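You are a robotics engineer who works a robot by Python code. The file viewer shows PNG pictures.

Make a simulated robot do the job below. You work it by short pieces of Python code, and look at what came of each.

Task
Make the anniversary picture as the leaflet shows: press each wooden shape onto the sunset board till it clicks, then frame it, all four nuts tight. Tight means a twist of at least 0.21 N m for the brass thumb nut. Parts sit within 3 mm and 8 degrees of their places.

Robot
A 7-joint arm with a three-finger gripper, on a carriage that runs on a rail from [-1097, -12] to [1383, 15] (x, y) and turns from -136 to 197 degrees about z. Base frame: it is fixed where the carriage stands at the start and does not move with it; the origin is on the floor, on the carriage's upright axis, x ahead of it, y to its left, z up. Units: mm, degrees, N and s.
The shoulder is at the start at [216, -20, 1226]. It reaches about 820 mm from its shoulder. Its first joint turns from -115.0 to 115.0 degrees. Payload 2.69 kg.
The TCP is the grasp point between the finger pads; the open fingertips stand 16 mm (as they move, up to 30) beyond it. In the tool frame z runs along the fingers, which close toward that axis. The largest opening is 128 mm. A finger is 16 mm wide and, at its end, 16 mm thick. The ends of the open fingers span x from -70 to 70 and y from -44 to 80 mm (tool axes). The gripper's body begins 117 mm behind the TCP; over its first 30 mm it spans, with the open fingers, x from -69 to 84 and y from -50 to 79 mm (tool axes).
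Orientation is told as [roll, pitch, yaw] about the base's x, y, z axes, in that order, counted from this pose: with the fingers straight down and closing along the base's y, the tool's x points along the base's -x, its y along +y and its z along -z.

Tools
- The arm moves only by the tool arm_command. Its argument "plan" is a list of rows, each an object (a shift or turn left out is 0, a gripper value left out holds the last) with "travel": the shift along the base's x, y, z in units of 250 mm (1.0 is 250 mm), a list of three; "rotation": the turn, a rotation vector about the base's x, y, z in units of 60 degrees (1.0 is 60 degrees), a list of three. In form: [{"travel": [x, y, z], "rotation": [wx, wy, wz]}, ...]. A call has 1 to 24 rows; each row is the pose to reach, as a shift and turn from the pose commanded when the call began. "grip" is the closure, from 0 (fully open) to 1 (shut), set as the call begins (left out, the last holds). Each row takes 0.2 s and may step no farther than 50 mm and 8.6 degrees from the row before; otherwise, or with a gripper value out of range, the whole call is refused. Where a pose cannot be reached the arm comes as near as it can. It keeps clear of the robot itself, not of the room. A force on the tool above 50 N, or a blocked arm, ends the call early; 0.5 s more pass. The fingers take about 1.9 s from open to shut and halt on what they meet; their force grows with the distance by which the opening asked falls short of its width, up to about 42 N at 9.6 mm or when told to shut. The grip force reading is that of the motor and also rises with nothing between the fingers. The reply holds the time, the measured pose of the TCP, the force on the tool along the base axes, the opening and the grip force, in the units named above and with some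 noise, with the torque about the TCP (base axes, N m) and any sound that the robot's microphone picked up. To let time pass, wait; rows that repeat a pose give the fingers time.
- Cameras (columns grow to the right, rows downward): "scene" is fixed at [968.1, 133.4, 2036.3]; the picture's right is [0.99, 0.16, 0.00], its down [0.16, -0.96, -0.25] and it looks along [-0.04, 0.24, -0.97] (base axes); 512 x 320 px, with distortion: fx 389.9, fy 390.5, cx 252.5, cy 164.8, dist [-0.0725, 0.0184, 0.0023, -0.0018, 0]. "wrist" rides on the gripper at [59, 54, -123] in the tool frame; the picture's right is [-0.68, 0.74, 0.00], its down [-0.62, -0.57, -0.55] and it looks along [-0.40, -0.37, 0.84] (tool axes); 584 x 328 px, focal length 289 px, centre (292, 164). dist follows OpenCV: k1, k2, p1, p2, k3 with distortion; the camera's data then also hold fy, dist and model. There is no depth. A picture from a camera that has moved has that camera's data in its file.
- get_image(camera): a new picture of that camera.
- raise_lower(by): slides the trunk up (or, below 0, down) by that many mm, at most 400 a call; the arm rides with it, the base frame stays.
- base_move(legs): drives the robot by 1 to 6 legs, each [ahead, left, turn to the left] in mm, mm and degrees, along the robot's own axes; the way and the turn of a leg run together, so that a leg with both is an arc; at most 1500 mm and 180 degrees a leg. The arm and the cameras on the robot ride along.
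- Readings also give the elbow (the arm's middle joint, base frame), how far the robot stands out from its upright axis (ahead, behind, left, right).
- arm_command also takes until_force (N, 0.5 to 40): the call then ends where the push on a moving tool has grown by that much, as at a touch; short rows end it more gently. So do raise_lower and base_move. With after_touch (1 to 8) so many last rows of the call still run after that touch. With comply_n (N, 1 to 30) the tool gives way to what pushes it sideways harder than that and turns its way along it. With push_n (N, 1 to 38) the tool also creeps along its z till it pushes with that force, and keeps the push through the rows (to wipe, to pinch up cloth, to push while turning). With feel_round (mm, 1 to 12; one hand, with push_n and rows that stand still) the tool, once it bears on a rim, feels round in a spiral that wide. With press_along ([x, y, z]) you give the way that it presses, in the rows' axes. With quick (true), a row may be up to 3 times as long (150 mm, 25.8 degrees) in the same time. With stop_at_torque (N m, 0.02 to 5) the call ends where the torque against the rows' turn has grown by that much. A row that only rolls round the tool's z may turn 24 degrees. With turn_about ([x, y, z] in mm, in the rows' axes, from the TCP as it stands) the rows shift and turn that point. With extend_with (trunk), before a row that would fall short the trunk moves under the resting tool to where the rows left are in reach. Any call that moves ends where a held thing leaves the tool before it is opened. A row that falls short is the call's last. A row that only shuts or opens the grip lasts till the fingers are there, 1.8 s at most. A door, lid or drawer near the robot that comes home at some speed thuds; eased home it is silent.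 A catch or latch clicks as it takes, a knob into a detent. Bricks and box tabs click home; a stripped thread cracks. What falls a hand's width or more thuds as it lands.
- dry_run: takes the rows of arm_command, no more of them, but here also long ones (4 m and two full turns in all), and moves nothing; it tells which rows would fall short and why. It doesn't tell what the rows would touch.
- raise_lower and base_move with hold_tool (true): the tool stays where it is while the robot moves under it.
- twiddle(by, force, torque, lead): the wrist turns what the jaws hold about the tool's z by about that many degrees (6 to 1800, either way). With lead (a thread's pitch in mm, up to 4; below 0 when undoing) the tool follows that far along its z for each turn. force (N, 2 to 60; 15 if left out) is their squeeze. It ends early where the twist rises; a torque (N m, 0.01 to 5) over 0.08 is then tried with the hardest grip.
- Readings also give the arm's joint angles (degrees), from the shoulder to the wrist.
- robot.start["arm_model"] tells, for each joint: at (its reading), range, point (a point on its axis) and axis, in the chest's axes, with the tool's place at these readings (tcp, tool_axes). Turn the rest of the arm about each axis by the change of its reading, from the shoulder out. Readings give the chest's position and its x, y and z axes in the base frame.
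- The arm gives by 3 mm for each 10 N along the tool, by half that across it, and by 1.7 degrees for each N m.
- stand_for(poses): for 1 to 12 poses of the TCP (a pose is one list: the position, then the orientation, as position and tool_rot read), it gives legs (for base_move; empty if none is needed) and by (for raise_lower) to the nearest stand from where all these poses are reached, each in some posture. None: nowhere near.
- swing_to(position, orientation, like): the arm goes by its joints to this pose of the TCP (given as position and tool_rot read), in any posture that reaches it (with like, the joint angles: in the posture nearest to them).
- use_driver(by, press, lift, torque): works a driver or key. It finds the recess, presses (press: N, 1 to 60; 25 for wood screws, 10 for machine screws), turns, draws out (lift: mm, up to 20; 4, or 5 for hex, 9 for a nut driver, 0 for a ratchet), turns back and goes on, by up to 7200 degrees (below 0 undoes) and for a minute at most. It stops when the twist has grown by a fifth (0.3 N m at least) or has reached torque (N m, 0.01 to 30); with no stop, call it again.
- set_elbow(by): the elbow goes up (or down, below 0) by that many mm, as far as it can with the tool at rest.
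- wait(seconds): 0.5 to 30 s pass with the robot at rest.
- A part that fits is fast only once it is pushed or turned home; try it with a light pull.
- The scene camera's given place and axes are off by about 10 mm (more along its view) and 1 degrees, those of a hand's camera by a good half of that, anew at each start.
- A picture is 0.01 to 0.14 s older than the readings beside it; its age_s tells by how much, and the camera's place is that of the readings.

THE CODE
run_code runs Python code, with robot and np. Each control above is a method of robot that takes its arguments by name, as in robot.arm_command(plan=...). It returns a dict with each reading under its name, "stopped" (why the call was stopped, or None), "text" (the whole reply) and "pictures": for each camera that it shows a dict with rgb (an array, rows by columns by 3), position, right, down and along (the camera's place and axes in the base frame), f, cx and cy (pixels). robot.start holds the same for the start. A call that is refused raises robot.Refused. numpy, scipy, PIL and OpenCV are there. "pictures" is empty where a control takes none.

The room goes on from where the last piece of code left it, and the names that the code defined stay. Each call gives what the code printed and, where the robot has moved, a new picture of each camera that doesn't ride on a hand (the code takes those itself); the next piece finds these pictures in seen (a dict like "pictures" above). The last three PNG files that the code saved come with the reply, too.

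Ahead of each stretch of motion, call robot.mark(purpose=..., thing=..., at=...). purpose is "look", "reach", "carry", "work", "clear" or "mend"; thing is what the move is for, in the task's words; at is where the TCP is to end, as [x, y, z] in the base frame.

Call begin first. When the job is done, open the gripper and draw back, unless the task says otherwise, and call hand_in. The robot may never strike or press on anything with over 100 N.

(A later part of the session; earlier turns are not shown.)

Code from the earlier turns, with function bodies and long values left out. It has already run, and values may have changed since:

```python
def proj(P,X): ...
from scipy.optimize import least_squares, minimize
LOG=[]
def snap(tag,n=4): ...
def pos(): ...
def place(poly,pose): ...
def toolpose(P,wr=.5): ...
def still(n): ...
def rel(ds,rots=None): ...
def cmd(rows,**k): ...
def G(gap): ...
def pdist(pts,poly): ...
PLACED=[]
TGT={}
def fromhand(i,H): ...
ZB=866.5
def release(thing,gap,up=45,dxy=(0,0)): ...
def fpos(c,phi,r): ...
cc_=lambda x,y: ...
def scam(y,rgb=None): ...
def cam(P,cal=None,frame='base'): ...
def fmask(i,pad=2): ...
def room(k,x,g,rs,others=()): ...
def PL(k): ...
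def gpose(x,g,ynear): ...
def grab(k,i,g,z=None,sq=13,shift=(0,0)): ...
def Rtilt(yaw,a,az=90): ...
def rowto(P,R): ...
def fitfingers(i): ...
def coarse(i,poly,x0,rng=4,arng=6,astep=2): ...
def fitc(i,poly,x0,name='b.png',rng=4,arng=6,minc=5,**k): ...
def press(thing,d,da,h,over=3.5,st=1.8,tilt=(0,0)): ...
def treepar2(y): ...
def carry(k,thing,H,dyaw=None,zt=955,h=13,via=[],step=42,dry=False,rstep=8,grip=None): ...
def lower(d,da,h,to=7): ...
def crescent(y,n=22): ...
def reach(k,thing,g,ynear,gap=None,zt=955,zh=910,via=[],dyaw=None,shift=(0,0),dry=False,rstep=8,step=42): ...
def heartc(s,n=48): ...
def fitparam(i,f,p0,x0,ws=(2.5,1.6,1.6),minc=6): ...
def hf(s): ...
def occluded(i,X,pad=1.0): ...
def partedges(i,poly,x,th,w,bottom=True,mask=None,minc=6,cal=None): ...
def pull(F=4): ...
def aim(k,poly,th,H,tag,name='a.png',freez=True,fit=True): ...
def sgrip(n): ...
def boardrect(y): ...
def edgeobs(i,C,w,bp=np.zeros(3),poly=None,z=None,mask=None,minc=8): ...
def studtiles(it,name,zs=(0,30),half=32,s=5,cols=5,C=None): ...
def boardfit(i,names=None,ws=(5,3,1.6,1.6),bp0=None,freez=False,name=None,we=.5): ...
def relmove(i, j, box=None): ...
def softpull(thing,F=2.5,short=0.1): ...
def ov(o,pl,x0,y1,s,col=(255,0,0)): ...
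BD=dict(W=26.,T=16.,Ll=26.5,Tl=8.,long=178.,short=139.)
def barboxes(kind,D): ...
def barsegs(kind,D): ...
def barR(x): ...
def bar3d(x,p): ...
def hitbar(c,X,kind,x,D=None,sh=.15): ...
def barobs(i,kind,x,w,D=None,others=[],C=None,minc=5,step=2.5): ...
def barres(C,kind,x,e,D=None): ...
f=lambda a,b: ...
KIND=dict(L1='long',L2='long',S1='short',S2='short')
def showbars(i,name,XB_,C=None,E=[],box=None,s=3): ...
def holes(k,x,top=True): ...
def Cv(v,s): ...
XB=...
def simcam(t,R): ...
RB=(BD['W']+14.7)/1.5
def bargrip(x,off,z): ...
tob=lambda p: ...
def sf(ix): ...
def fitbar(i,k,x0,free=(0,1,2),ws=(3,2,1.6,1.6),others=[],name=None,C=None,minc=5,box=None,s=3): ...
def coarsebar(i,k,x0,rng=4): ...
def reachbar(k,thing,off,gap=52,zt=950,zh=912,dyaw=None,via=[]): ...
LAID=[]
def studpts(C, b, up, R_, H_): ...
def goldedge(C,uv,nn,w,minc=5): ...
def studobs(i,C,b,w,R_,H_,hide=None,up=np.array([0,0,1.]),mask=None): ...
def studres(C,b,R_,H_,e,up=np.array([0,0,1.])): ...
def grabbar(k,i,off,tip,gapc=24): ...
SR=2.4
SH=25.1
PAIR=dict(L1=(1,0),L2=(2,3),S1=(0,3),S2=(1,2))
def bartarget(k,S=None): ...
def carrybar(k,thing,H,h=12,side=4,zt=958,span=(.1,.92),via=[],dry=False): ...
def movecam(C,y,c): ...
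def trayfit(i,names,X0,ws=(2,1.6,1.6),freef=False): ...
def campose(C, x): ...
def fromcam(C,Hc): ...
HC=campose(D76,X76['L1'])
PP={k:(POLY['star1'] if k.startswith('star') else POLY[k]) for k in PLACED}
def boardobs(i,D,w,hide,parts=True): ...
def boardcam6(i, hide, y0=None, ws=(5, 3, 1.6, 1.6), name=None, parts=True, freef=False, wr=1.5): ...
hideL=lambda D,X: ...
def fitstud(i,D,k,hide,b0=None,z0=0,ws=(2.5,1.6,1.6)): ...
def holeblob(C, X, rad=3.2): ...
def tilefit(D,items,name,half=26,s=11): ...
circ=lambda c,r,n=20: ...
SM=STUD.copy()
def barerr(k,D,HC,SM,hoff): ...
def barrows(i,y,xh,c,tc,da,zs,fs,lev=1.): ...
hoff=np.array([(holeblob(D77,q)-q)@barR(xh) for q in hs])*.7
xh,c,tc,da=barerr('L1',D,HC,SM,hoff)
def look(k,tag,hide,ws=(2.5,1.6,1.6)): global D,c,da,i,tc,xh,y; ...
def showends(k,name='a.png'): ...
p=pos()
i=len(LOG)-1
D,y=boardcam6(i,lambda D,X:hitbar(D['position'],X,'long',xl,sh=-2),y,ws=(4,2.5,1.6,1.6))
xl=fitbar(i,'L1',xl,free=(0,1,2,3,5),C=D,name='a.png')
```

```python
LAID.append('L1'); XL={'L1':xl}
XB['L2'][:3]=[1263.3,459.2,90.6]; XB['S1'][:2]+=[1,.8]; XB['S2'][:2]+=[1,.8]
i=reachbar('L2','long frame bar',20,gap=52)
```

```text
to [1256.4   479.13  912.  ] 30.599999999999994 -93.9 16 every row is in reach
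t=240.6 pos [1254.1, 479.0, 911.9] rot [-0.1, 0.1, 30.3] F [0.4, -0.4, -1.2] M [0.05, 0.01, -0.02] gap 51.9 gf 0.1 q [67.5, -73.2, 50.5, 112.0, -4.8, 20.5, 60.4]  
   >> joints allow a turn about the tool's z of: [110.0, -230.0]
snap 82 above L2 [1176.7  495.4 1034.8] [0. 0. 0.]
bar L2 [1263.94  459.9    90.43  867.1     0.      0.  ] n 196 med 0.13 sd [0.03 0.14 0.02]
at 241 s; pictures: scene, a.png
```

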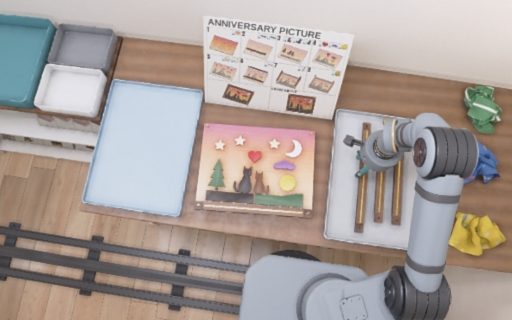

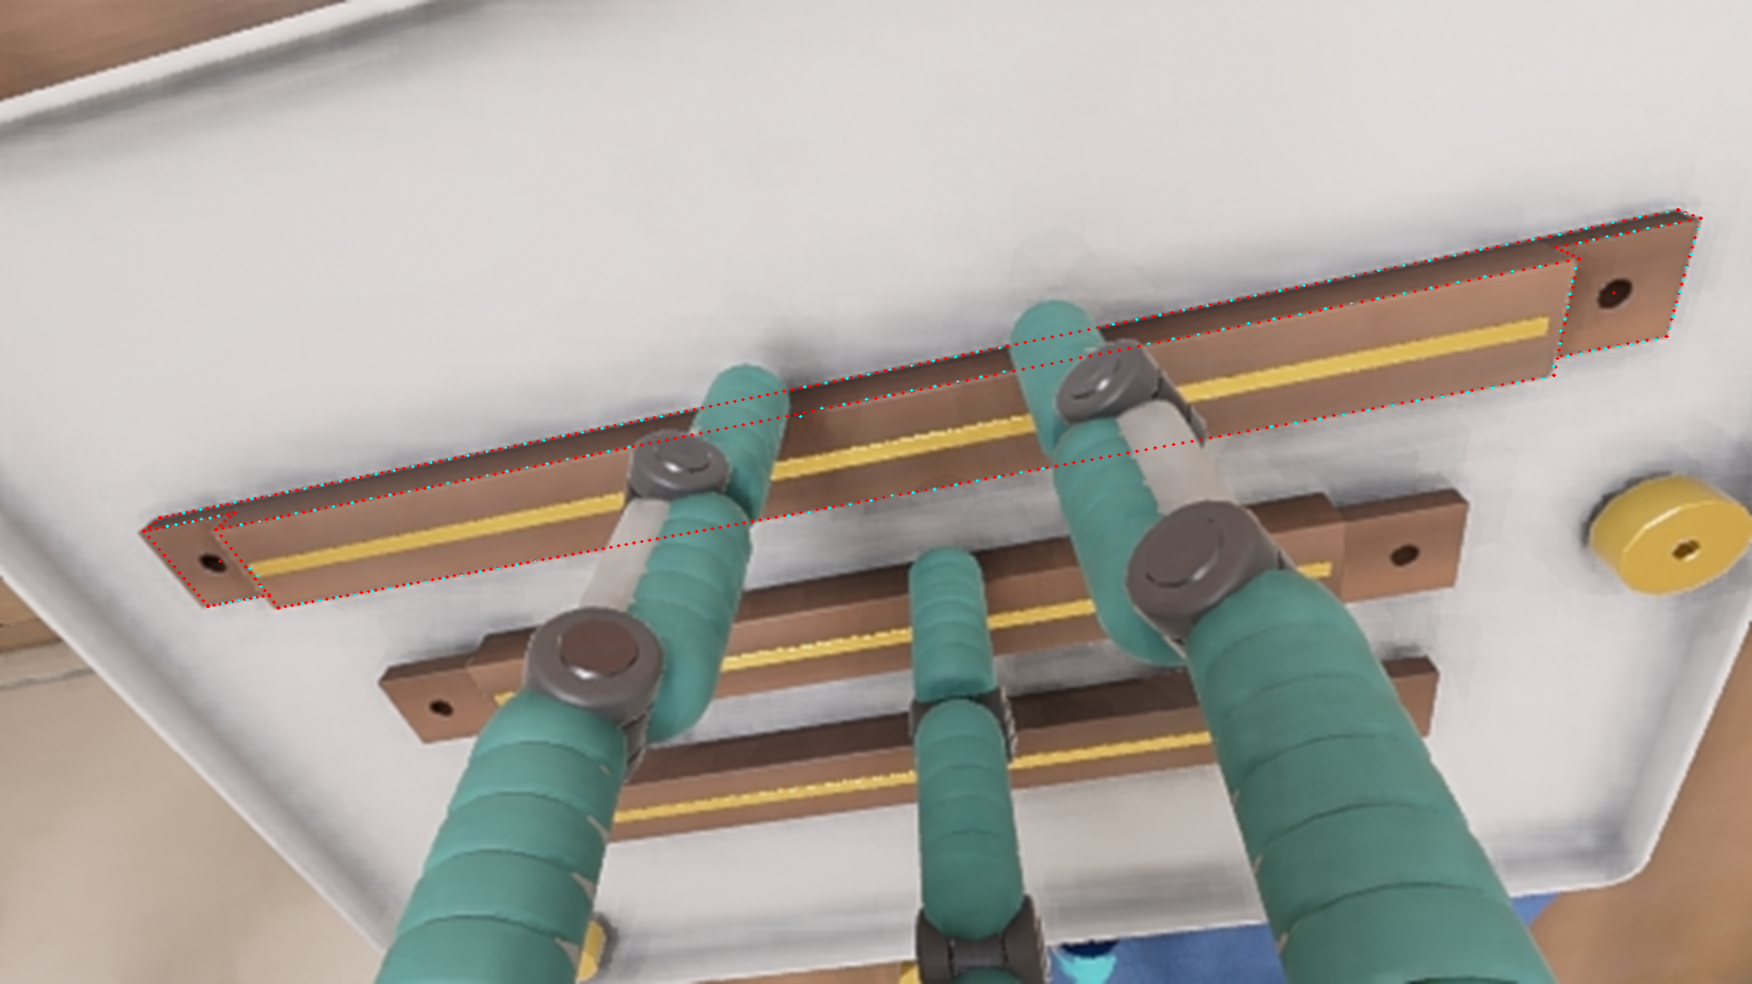

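```python
def trayfit(i,names,X0,ws=(2,1.6,1.6),freef=False):
    C=cam(i); c=toolpose(LOG[i])[0]; X={k:np.r_[X0[k][:3],854.3+BD['T'],0,0] for k in names}; y=np.zeros(4); x00=np.concatenate([X[k][:3] for k in names])
    def mk(y):
        D=movecam(C,np.r_[0,0,y[0],y[1],y[2],0],c); D['f']=C['f']*(1+y[3]/100); return D
    for w in ws:
        D=mk(y); E={k:barobs(i,KIND[k],X[k],w,C=D,others=[(KIND[q],X[q]) for q in names if q!=k]) for k in names}
        def res(z):
            D=mk(z[:4]); return np.r_[np.concatenate([barres(D,KIND[k],np.r_[z[4+3*n:7+3*n],X[k][3:]],E[k]) for n,k in enumerate(names) if E[k]]),z[3]*(.1 if freef else 300),z[1:3]*.5/.3,(z[4:]-x00)*.1]
        s=least_squares(res,np.r_[y,np.concatenate([X[k][:3] for k in names])],loss='cauchy',f_scale=.4); y=s.x[:4]
        for n,k in enumerate(names): X[k][:3]=s.x[4+3*n:7+3*n]
    print('tray view',i,'dz,rx,ry,f',y,'n',len(s.fun),'med %.2f'%np.median(np.abs(s.fun)),'sd',(np.sqrt(np.diag(np.linalg.pinv(s.jac.T@s.jac)))*.3)[:4],{k:X[k][:3] for k in names}); return mk(y),X
rest=['L2','S1','S2']
_,Xa=trayfit(i,rest,XB)
H=grabbar('L2',i,20,2.8); j=len(LOG)-1
X0=dict(Xa); X0['L2']=fromhand(j,H); Dj,Xj=trayfit(j,rest,X0); HC=campose(Dj,Xj['L2'])
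hoff=np.array([(holeblob(Dj,q)-q)@barR(Xj['L2']) for q in holes('L2',Xj['L2'])])*.7; print(hoff)
for k in ('S1','S2'): XB[k]=Xj[k]
r=carrybar('L2','long frame bar',H,dry=True,span=(.08,.85),via=[[1080,480,958]])
```

```text
tray view 82 dz,rx,ry,f [-1.18 -0.17  0.24  0.  ] n 382 med 0.09 sd [0.09 0.07 0.08 0.  ] {'L2': array([1263.17,  458.5 ,   90.52]), 'S1': array([1317.82,  459.24,   90.52]), 'S2': array([1372.41,  460.14,   90.55])}
t=241.9 pos [1256.1, 482.2, 887.9] rot [-0.1, 0.1, 30.3] F [-0.2, -0.5, -0.5] M [-0.01, 0.01, 0.0] gap 51.9 gf 0.1 q [67.3, -72.7, 55.1, 110.3, -3.9, 17.2, 61.0]  
   >> joints allow a turn about the tool's z of: [110.0, -230.0]
t=242.8 pos [1256.3, 482.1, 887.9] rot [-0.1, 0.1, 30.8] F [0.3, -0.5, -0.5] M [0.02, -0.02, 0.01] gap 37.9 gf 38.3 q [67.3, -72.7, 55.0, 110.3, -4.0, 17.2, 60.7]  
   >> mean force: [0.42, 0.19, -0.14]
   >> joints allow a turn about the tool's z of: [110.0, -230.0]
snap 83 L2 gripped [1177.1  497.4 1010.1] [0. 0. 0.]
bar L2 [1263.5   459.95   90.87  868.8     0.23    0.  ] n 187 med 0.08 sd [0.09 0.39 0.08 0.14 0.13]
H [  5.29 -22.67  18.47] tips above bar bottom 1.3
tray view 83 dz,rx,ry,f [-1.72 -0.22  0.32  0.  ] n 277 med 0.11 sd [0.12 0.08 0.09 0.  ] {'L2': array([1263.39,  459.87,   90.86]), 'S1': array([1316.35,  460.75,   91.56]), 'S2': array([1367.95,  460.11,   90.44])}
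[[-0.11 -0.04  0.  ]
 [ 0.2  -0.05  0.  ]]
to [895.96 547.38 934.88] 124.58301945840083 93.78301945840082 18 every row is in reach
[[1256.  482.  902.  870.  282.  999.]
 [1256.  482.  929.  897.  282.  999.]
 [1243.  482.  952.  920.  284.  999.]
 [1217.  482.  958.  926.  289.  999.]
 [1190.  481.  958.  926.  297.   37.]
 [1163.  481.  958.  926.  308.   45.]
 [1135.  481.  958.  926.  323.   55.]
 [1108.  481.  958.  926.  340.   67.]
 [1081.  483.  958.  926.  362.   79.]
 [1055.  490.  958.  926.  391.   88.]
 [1029.  499.  958.  926.  423.   96.]
 [1003.  508.  958.  926.  457.  106.]
 [ 978.  517.  958.  926.  492.  116.]
 [ 952.  527.  958.  926.  515.  114.]
 [ 921.  538.  958.  925.  519.   93.]
 [ 897.  547.  949.  917.  528.   79.]
 [ 896.  547.  935.  902.  529.   70.]
 [ 896.  547.  935.  902.  529.   70.]]
at 243 s; pictures: scene, a.png
```

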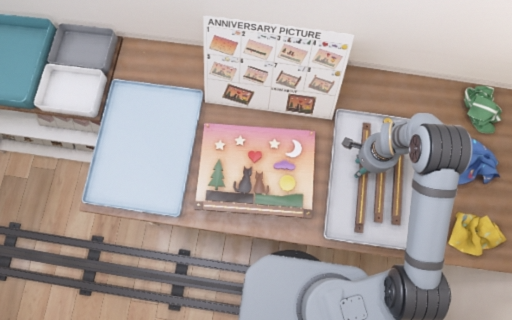

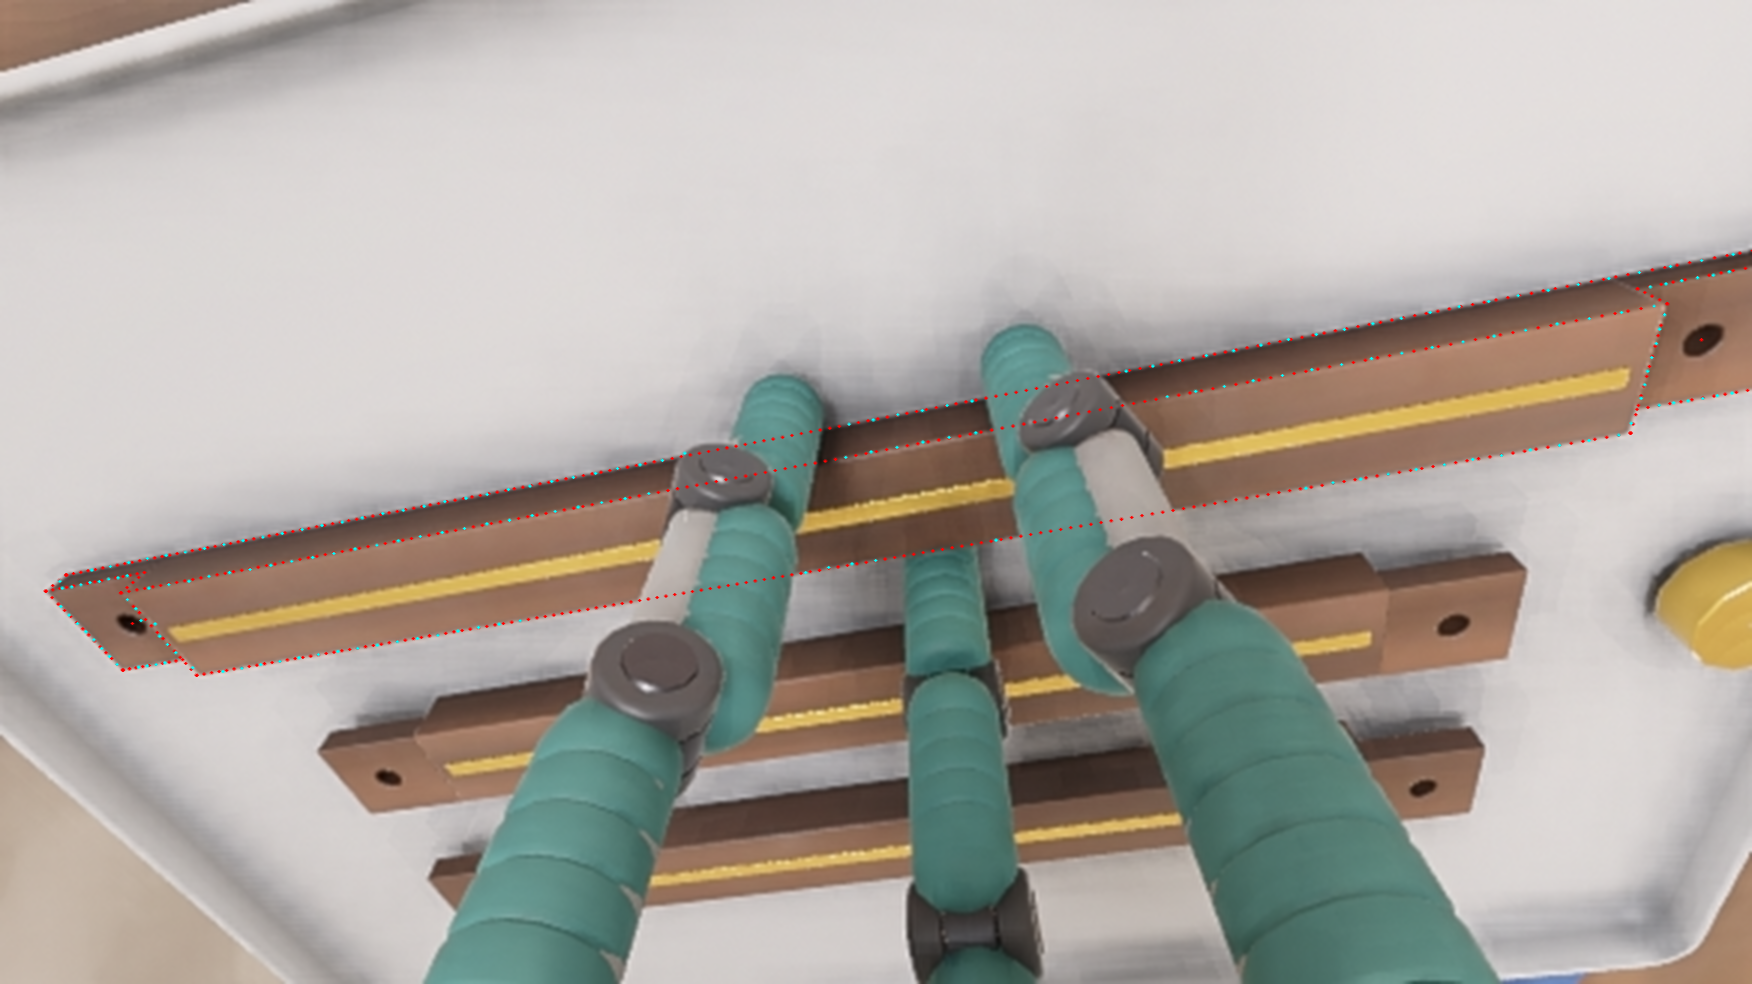

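```python
def trayfit(i,names,X0,ws=(2,1.6,1.6),freef=False,y0=None):
    C=cam(i); c=toolpose(LOG[i])[0]; X={k:np.r_[X0[k][:3],854.3+BD['T'],0,0] for k in names}; y=np.zeros(4) if y0 is None else np.array(y0,float); x00=np.concatenate([X[k][:3] for k in names])
    def mk(y):
        D=movecam(C,np.r_[0,0,y[0],y[1],y[2],0],c); D['f']=C['f']*(1+y[3]/100); return D
    for w in ws:
        D=mk(y); E={k:barobs(i,KIND[k],X[k],w,C=D,others=[(KIND[q],X[q]) for q in names if q!=k]) for k in names}
        def res(z):
            D=mk(z[:4]); return np.r_[np.concatenate([barres(D,KIND[k],np.r_[z[4+3*n:7+3*n],X[k][3:]],E[k]) for n,k in enumerate(names) if E[k]]),z[3]*(.1 if freef else 300),z[1:3]*.5/.3,(z[4:]-x00)*.1]
        s=least_squares(res,np.r_[y,np.concatenate([X[k][:3] for k in names])],loss='cauchy',f_scale=.4); y=s.x[:4]
        for n,k in enumerate(names): X[k][:3]=s.x[4+3*n:7+3*n]
    print('tray view',i,'dz,rx,ry,f',y,'n',len(s.fun),'med %.2f'%np.median(np.abs(s.fun)),'sd',(np.sqrt(np.diag(np.linalg.pinv(s.jac.T@s.jac)))*.3)[:4],{k:X[k][:3] for k in names}); return mk(y),X
X0={'L2':Xj['L2'],'S1':Xa['S1']+[.6,1.3,.1,0,0,0],'S2':Xa['S2']+[.6,1.3,.1,0,0,0]}
Dj,Xj=trayfit(j,rest,X0,y0=[-1.7,-.22,.1,0]); HC=campose(Dj,Xj['L2'])
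hoff=np.array([(holeblob(Dj,q)-q)@barR(Xj['L2']) for q in holes('L2',Xj['L2'])])*.7; print(hoff)
for k in ('S1','S2'): XB[k]=Xa[k]
r=carrybar('L2','long frame bar',H,span=(.08,.85),via=[[1100,460,958]])
P=snap('L2 over studs',5); i=len(LOG)-1
xl1=XL['L1']
hideL2=lambda D,X: hitbar(D['position'],X,'long',fromcam(D,HC),sh=-1)|hitbar(D['position'],X,'long',xl1,sh=-1.5)
D,y=boardcam6(i,hideL2,name='b.png')
def findstuds(k):
    global SM,xh,c,tc,da
    xh=fromcam(D,HC); items=[]; hs=holes(k,xh)
    for n,q in enumerate(PAIR[k]):
        yy,es=fitstud(i,D,q,lambda X:hitbar(D['position'],X,KIND[k],xh,sh=-1.2)); SM[q]=yy; print('blob',(holeblob(D,hs[n])-hs[n])@barR(xh))
        items.append((proj(D,np.r_[yy,ZB+24])[0],[(proj(D,studpts(D,np.r_[yy,ZB],np.array([0,0,1.]),SR,SH)[0]),(255,0,0)),(es['uv'],(0,255,255)),(proj(D,circ(hs[n],3.2)),(0,255,0))]))
    print('stud spacing',np.linalg.norm(np.diff(SM[list(PAIR[k])],axis=0))); tilefit(D,items,'a.png',half=36,s=11); xh,c,tc,da=barerr(k,D,HC,SM,hoff)
findstuds('L2')
```

```text
tray view 83 dz,rx,ry,f [-1.81 -0.23  0.18  0.  ] n 337 med 0.09 sd [0.11 0.08 0.07 0.  ] {'L2': array([1263.4 ,  459.9 ,   90.87]), 'S1': array([1318.05,  460.83,   90.76]), 'S2': array([1372.58,  461.43,   90.8 ])}
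[[-0.1  -0.05  0.  ]
 [ 0.11 -0.05  0.  ]]
to [895.96 547.38 934.88] 124.58301945840083 93.78301945840082 19 every row is in reach
[[1256.  482.  901.  870.  282.  999.]
 [1256.  482.  927.  896.  282.  999.]
 [1246.  481.  951.  919.  282.  999.]
 [1222.  477.  958.  926.  283.  999.]
 [1196.  474.  958.  926.  287.   53.]
 [1170.  470.  958.  926.  293.   53.]
 [1144.  466.  958.  926.  303.   65.]
 [1118.  464.  958.  926.  315.   78.]
 [1093.  466.  958.  926.  335.   88.]
 [1068.  474.  958.  926.  363.   95.]
 [1044.  484.  958.  926.  394.  100.]
 [1020.  494.  958.  926.  427.  107.]
 [ 996.  505.  958.  926.  461.  115.]
 [ 972.  515.  958.  926.  495.  123.]
 [ 948.  525.  958.  926.  510.  111.]
 [ 918.  538.  958.  925.  519.   93.]
 [ 896.  547.  948.  916.  529.   78.]
 [ 896.  547.  935.  902.  529.   70.]
 [ 896.  547.  935.  902.  529.   70.]]
t=246.8 pos [895.5, 547.6, 932.2] rot [0.2, -0.3, 124.1] F [0.1, -0.4, -0.7] M [0.01, 0.05, -0.01] gap 37.9 gf 41.4 q [18.2, -60.4, 57.3, 81.5, -12.3, 47.5, -3.8]  
   >> joints allow a turn about the tool's z of: [170.0, -160.0]
snap 84 L2 over studs [ 885.9  465.5 1055.3] [0. 0. 0.]
board view 84 [ 0.63 -0.44 -0.33  0.26 -0.07  0.09 -0.  ] n 137 med 0.20 sd [0.08 0.12 0.07 0.13 0.03 0.03 0.  ]
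stud 2 [1083.99  566.22] off [0.71 0.41] n [6 5 0] med 0.23
blob [-0.15 -0.21 -0.  ]
stud 3 [754.18 540.01] off [-0.14  1.41] n [14  5  0] med 0.16
blob [ 0.19 -0.11 -0.  ]
stud spacing 330.85409160651824
hole-stud [-1.82  1.19] [-1.29  2.98] above tips [ 7.15 10.72] tilt [0.65 0.67] da 0.30
at 247 s; pictures: scene, b.png, a.png
```

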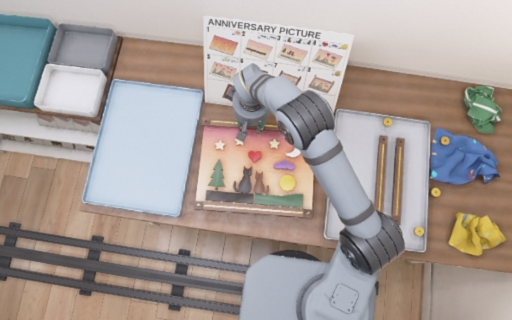

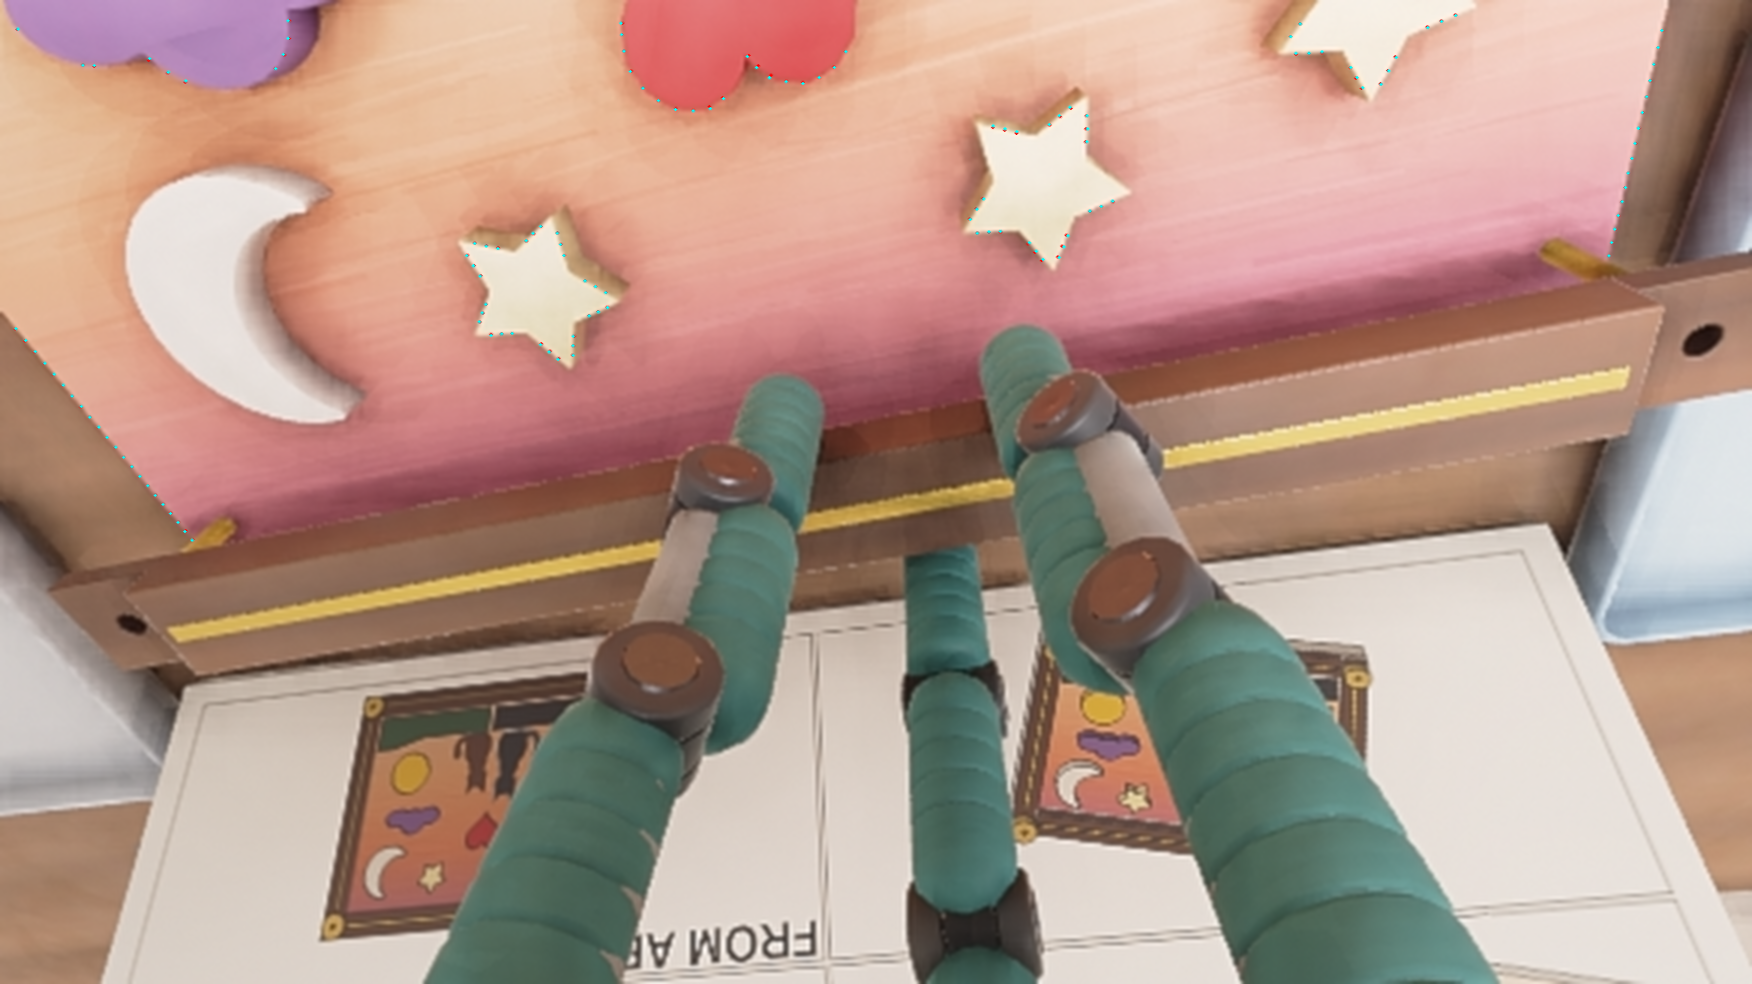

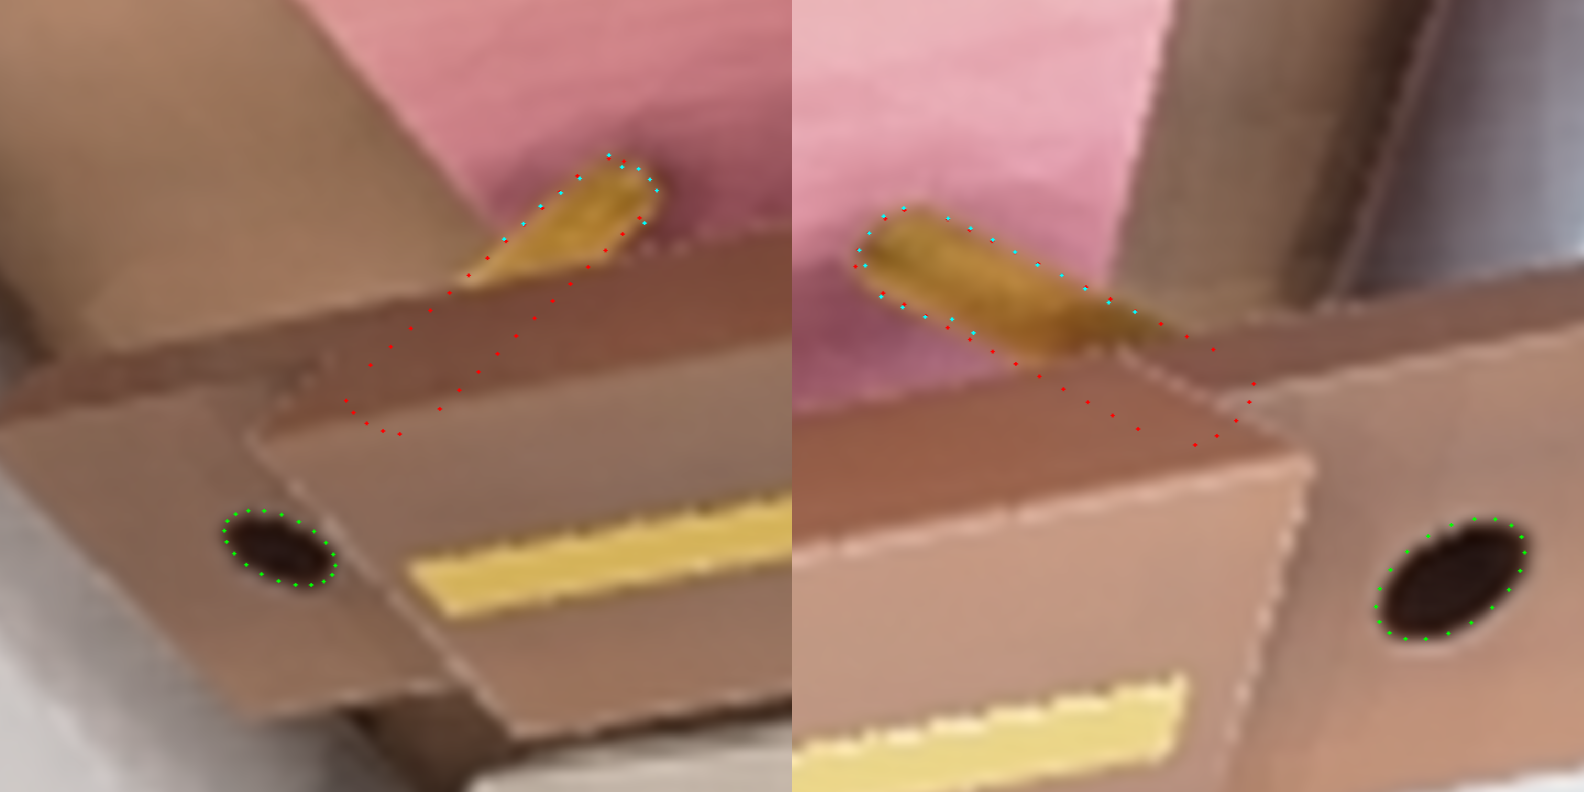

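```python
dz=c[2]-(ZB+SH+2.6)
r=cmd(barrows(i,y,xh,c,tc,da,[-dz*.3,-dz*.7,-dz,-dz],[.6,1,1,1])); look('L2','L2 close',hideL2,ws=(3,1.6,1.6)); showends('L2')
```

```text
t=247.9 pos [895.6, 543.2, 927.1] rot [-0.1, 0.7, 124.5] F [0.6, -0.4, -0.3] M [-0.02, -0.01, 0.0] gap 37.9 gf 41.8 q [17.4, -59.7, 58.3, 81.0, -12.7, 48.2, -4.1]  
   >> joints allow a turn about the tool's z of: [170.0, -160.0]
snap 85 L2 close [ 884.   464.  1050.6] [0. 0. 0.]
board view 85 [ 1.24  0.95 -0.54  0.37 -0.05  0.07 -0.  ] n 139 med 0.21 sd [0.08 0.1  0.07 0.11 0.03 0.03 0.  ]
hole-stud [-1.12 -0.29] [-0.44 -0.7 ] above tips [4.05 3.08] tilt [ 0.04 -0.17] da -0.08
at 248 s; pictures: scene, a.png
```

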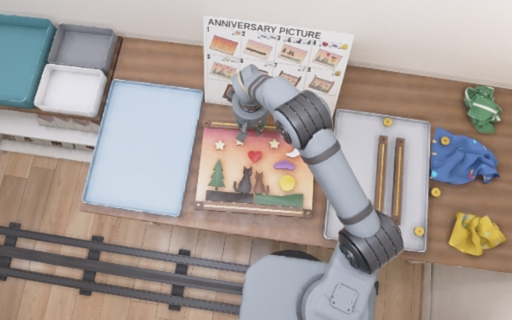

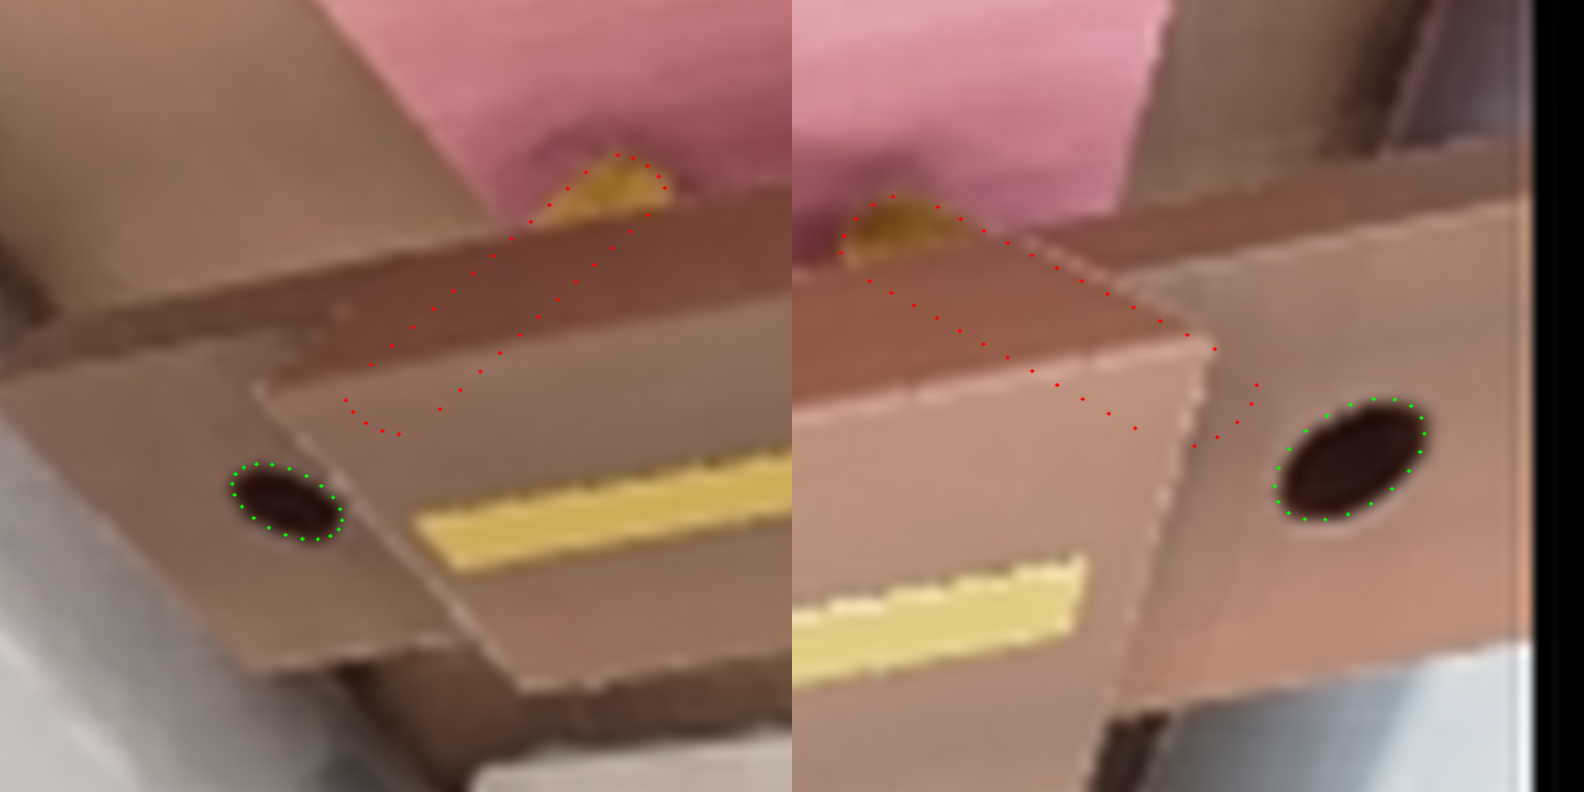

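```python
r=cmd(barrows(i,y,xh,c,tc,da,[-1,-2,-2],[1,1,1],lev=0)); look('L2','L2 close 2',hideL2)
```

```text
t=248.6 pos [897.5, 545.3, 925.1] rot [-0.1, 0.8, 124.5] F [-0.3, -0.3, -0.7] M [-0.04, -0.01, -0.03] gap 37.9 gf 42.1 q [17.5, -59.7, 58.5, 81.0, -12.6, 48.0, -4.2]  
   >> joints allow a turn about the tool's z of: [170.0, -160.0]
snap 86 L2 close 2 [ 887.2  464.5 1049.5] [0. 0. 0.]
board view 86 [-0.15  0.07 -0.71  0.31 -0.01  0.05 -0.  ] n 138 med 0.22 sd [0.08 0.1  0.07 0.12 0.03 0.03 0.  ]
hole-stud [0.06 0.15] [ 0.73 -0.18] above tips [2.37 1.43] tilt [-0.02 -0.17] da -0.07
at 249 s; pictures: scene
```

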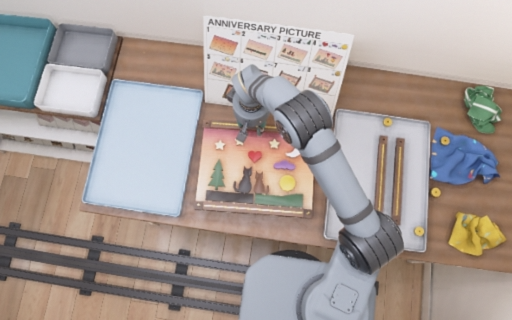

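```python
r=cmd(rel([[-.25,0,-1.5],[-.25,0,-3],[-.25,0,-5],[-.25,0,-7.5],[-.25,0,-10],[-.25,0,-13],[-.25,0,-13]]),until_force=3); look('L2','L2 entering',hideL2,ws=(3,1.6,1.6)); showends('L2')
```

```text
t=250.2 pos [895.8, 545.3, 911.2] rot [-0.2, 0.8, 124.4] F [-0.5, -0.3, -1.1] M [0.02, 0.0, -0.02] gap 37.9 gf 41.6 q [17.3, -59.5, 60.4, 80.5, -12.2, 46.3, -3.7]  
   >> joints allow a turn about the tool's z of: [170.0, -160.0]
snap 87 L2 entering [ 885.3  464.3 1036.1] [0. 0. 0.]
board view 87 [ 0.77 -0.03 -0.35  0.59  0.03  0.11 -0.  ] n 123 med 0.21 sd [0.06 0.08 0.08 0.11 0.03 0.03 0.  ]
hole-stud [-0.75 -0.05] [-0.1  -0.09] above tips [-10.85 -11.84] tilt [ 0.29 -0.15] da -0.01
at 250 s; pictures: scene, a.png
```

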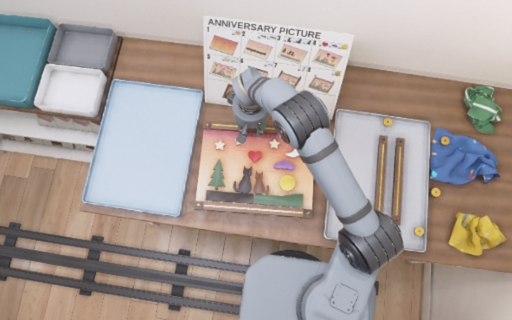

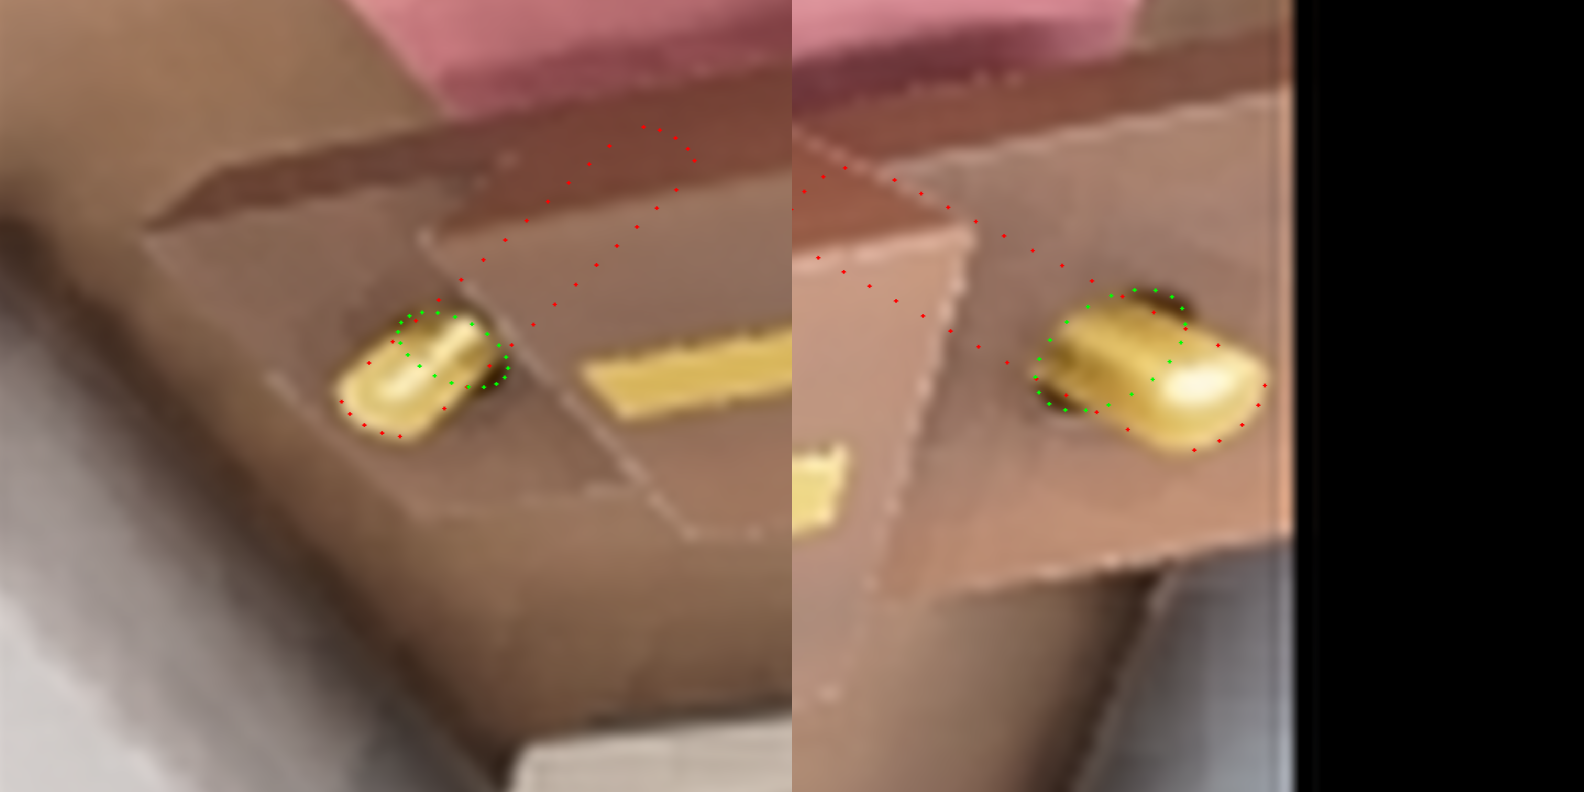

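```python
r=cmd(rel([[.3,.2,-4],[.3,.3,-8.5],[.3,.3,-12],[.3,.3,-14],[.3,.3,-16],[.3,.3,-16]]),until_force=5)
look('L2','L2 down',hideL2,ws=(3,1.6,1.6))
if c[2]-ZB<1.5:
    XL['L2']=xh.copy(); LAID.append('L2')
    r=release('long frame bar',45,48)
    P=snap('L2 laid',5); i=len(LOG)-1; xl=XL['L2']
    D,y=boardcam6(i,lambda D,X:hitbar(D['position'],X,'long',xl,sh=-2),y,ws=(4,2.5,1.6,1.6))
    xl=fitbar(i,'L2',np.r_[xl[:3],ZB+BD['T'],0,0],free=(0,1,2,3),C=D,name='a.png'); print('bottom above board',xl[3]-BD['T']-ZB); XL['L2']=xl
```

```text
t=251.9 pos [897.2, 544.7, 899.1] rot [0.0, 0.5, 124.5] F [-1.3, 0.4, -0.7] M [0.01, 0.06, -0.02] gap 37.9 gf 41.8 q [17.5, -59.6, 62.2, 80.2, -11.5, 44.3, -3.3] STOP stopped in row 6: the force on the tool changed by as much as was asked; the commanded pose now lies on the row's line, as far along as the tool got
   >> joints allow a turn about the tool's z of: [170.0, -160.0]
   >> stopped in row 6: the force on the tool changed by as much as was asked; the commanded pose now lies on the row's line, as far along as the tool got
snap 88 L2 down [ 885.1  465.  1023.2] [0. 0. 0.]
board view 88 [ 0.61  0.42 -0.74  0.46 -0.05  0.09 -0.  ] n 108 med 0.22 sd [0.06 0.07 0.15 0.15 0.05 0.02 0.  ]
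hole-stud [-0.82  0.83] [-0.13  0.29] above tips [-24.39 -24.17] tilt [0.27 0.06] da -0.10
t=253.4 pos [896.7, 545.6, 947.2] rot [0.1, 0.4, 124.5] F [-0.1, 0.3, -0.7] M [0.0, -0.02, 0.01] gap 45.0 gf 0.1 q [17.0, -58.9, 55.2, 82.0, -13.2, 50.3, -5.2]  
   >> joints allow a turn about the tool's z of: [180.0, -160.0]
snap 89 L2 laid [ 886.   465.2 1069.8] [0. 0. 0.]
board view 89 [ 0.32  0.76 -0.31  0.06 -0.1   0.1  -0.  ] n 128 med 0.18 sd [0.09 0.14 0.1  0.11 0.03 0.03 0.  ]
bar L2 [918.08 553.53 184.61 880.03   0.     0.  ] n 210 med 0.12 sd [0.12 0.07 0.02 0.14]
bottom above board 0.7246919801500553
at 253 s; pictures: scene, a.png
```

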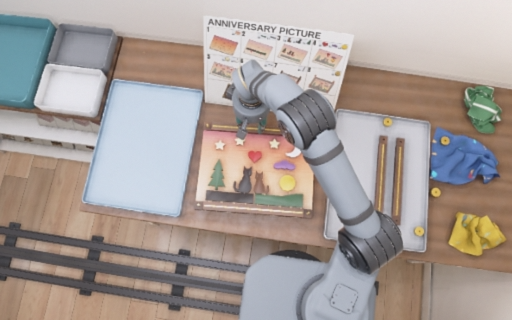

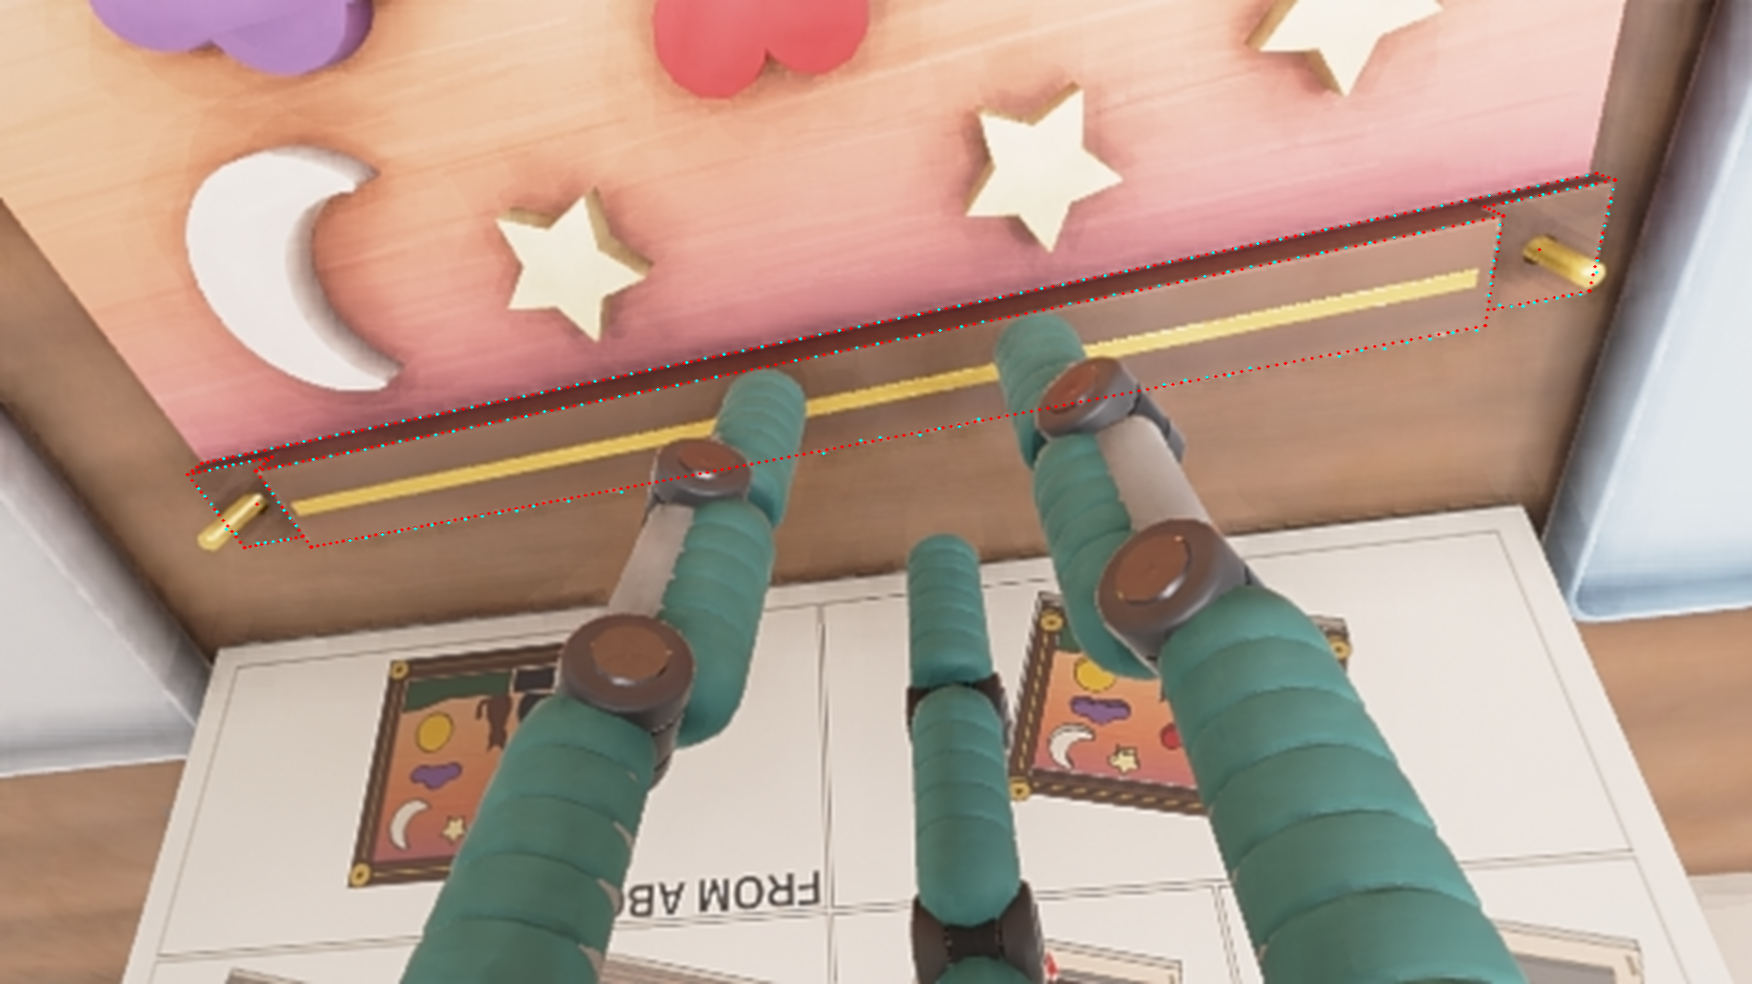

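```python
for k,offs in (('S1',(0,8,15)),('S2',(-10,0,10))):
    tp=bartarget(k,SM)
    for off in offs:
        T=place(np.array([[off,RB/4]]),tp)[0]; o=[]
        for rr in (RB+.5,RB+4):
            F=fpos(T,tp[2]-60+90,rr); o.append(min((pdist(F,place(PP[q],TGT[q]))-8).min() for q in PLACED))
        print(k,off,T,np.round(o,1))
i=reachbar('S1','short frame bar',6,gap=52)
```

```text
S1 0 [757.9  413.29] [6.9 3.7]
S1 8 [757.24 421.26] [10.1  6.9]
S1 15 [756.67 428.23] [13.   9.8]
S2 -10 [1088.13  429.72] [15.  13.1]
S2 0 [1087.34  439.69] [17.  14.4]
S2 10 [1086.54  449.66] [18.3 14.8]
to [1311.07  465.18  912.  ] 30.52292488274955 -93.97707511725045 16 every row is in reach
t=256.9 pos [1310.5, 465.1, 911.4] rot [0.0, 0.1, 30.3] F [-0.5, 0.1, -0.1] M [0.03, 0.0, 0.03] gap 51.9 gf 0.1 q [64.9, -60.4, 46.7, 119.1, -3.8, 16.4, 51.4]  
   >> joints allow a turn about the tool's z of: [120.0, -220.0]
snap 90 above S1 [1233.9  479.8 1035.8] [0. 0. 0.]
bar S1 [1318.71  460.71   90.57  867.1     0.      0.  ] n 137 med 0.12 sd [0.04 0.11 0.03]
at 257 s; pictures: scene, a.png
```

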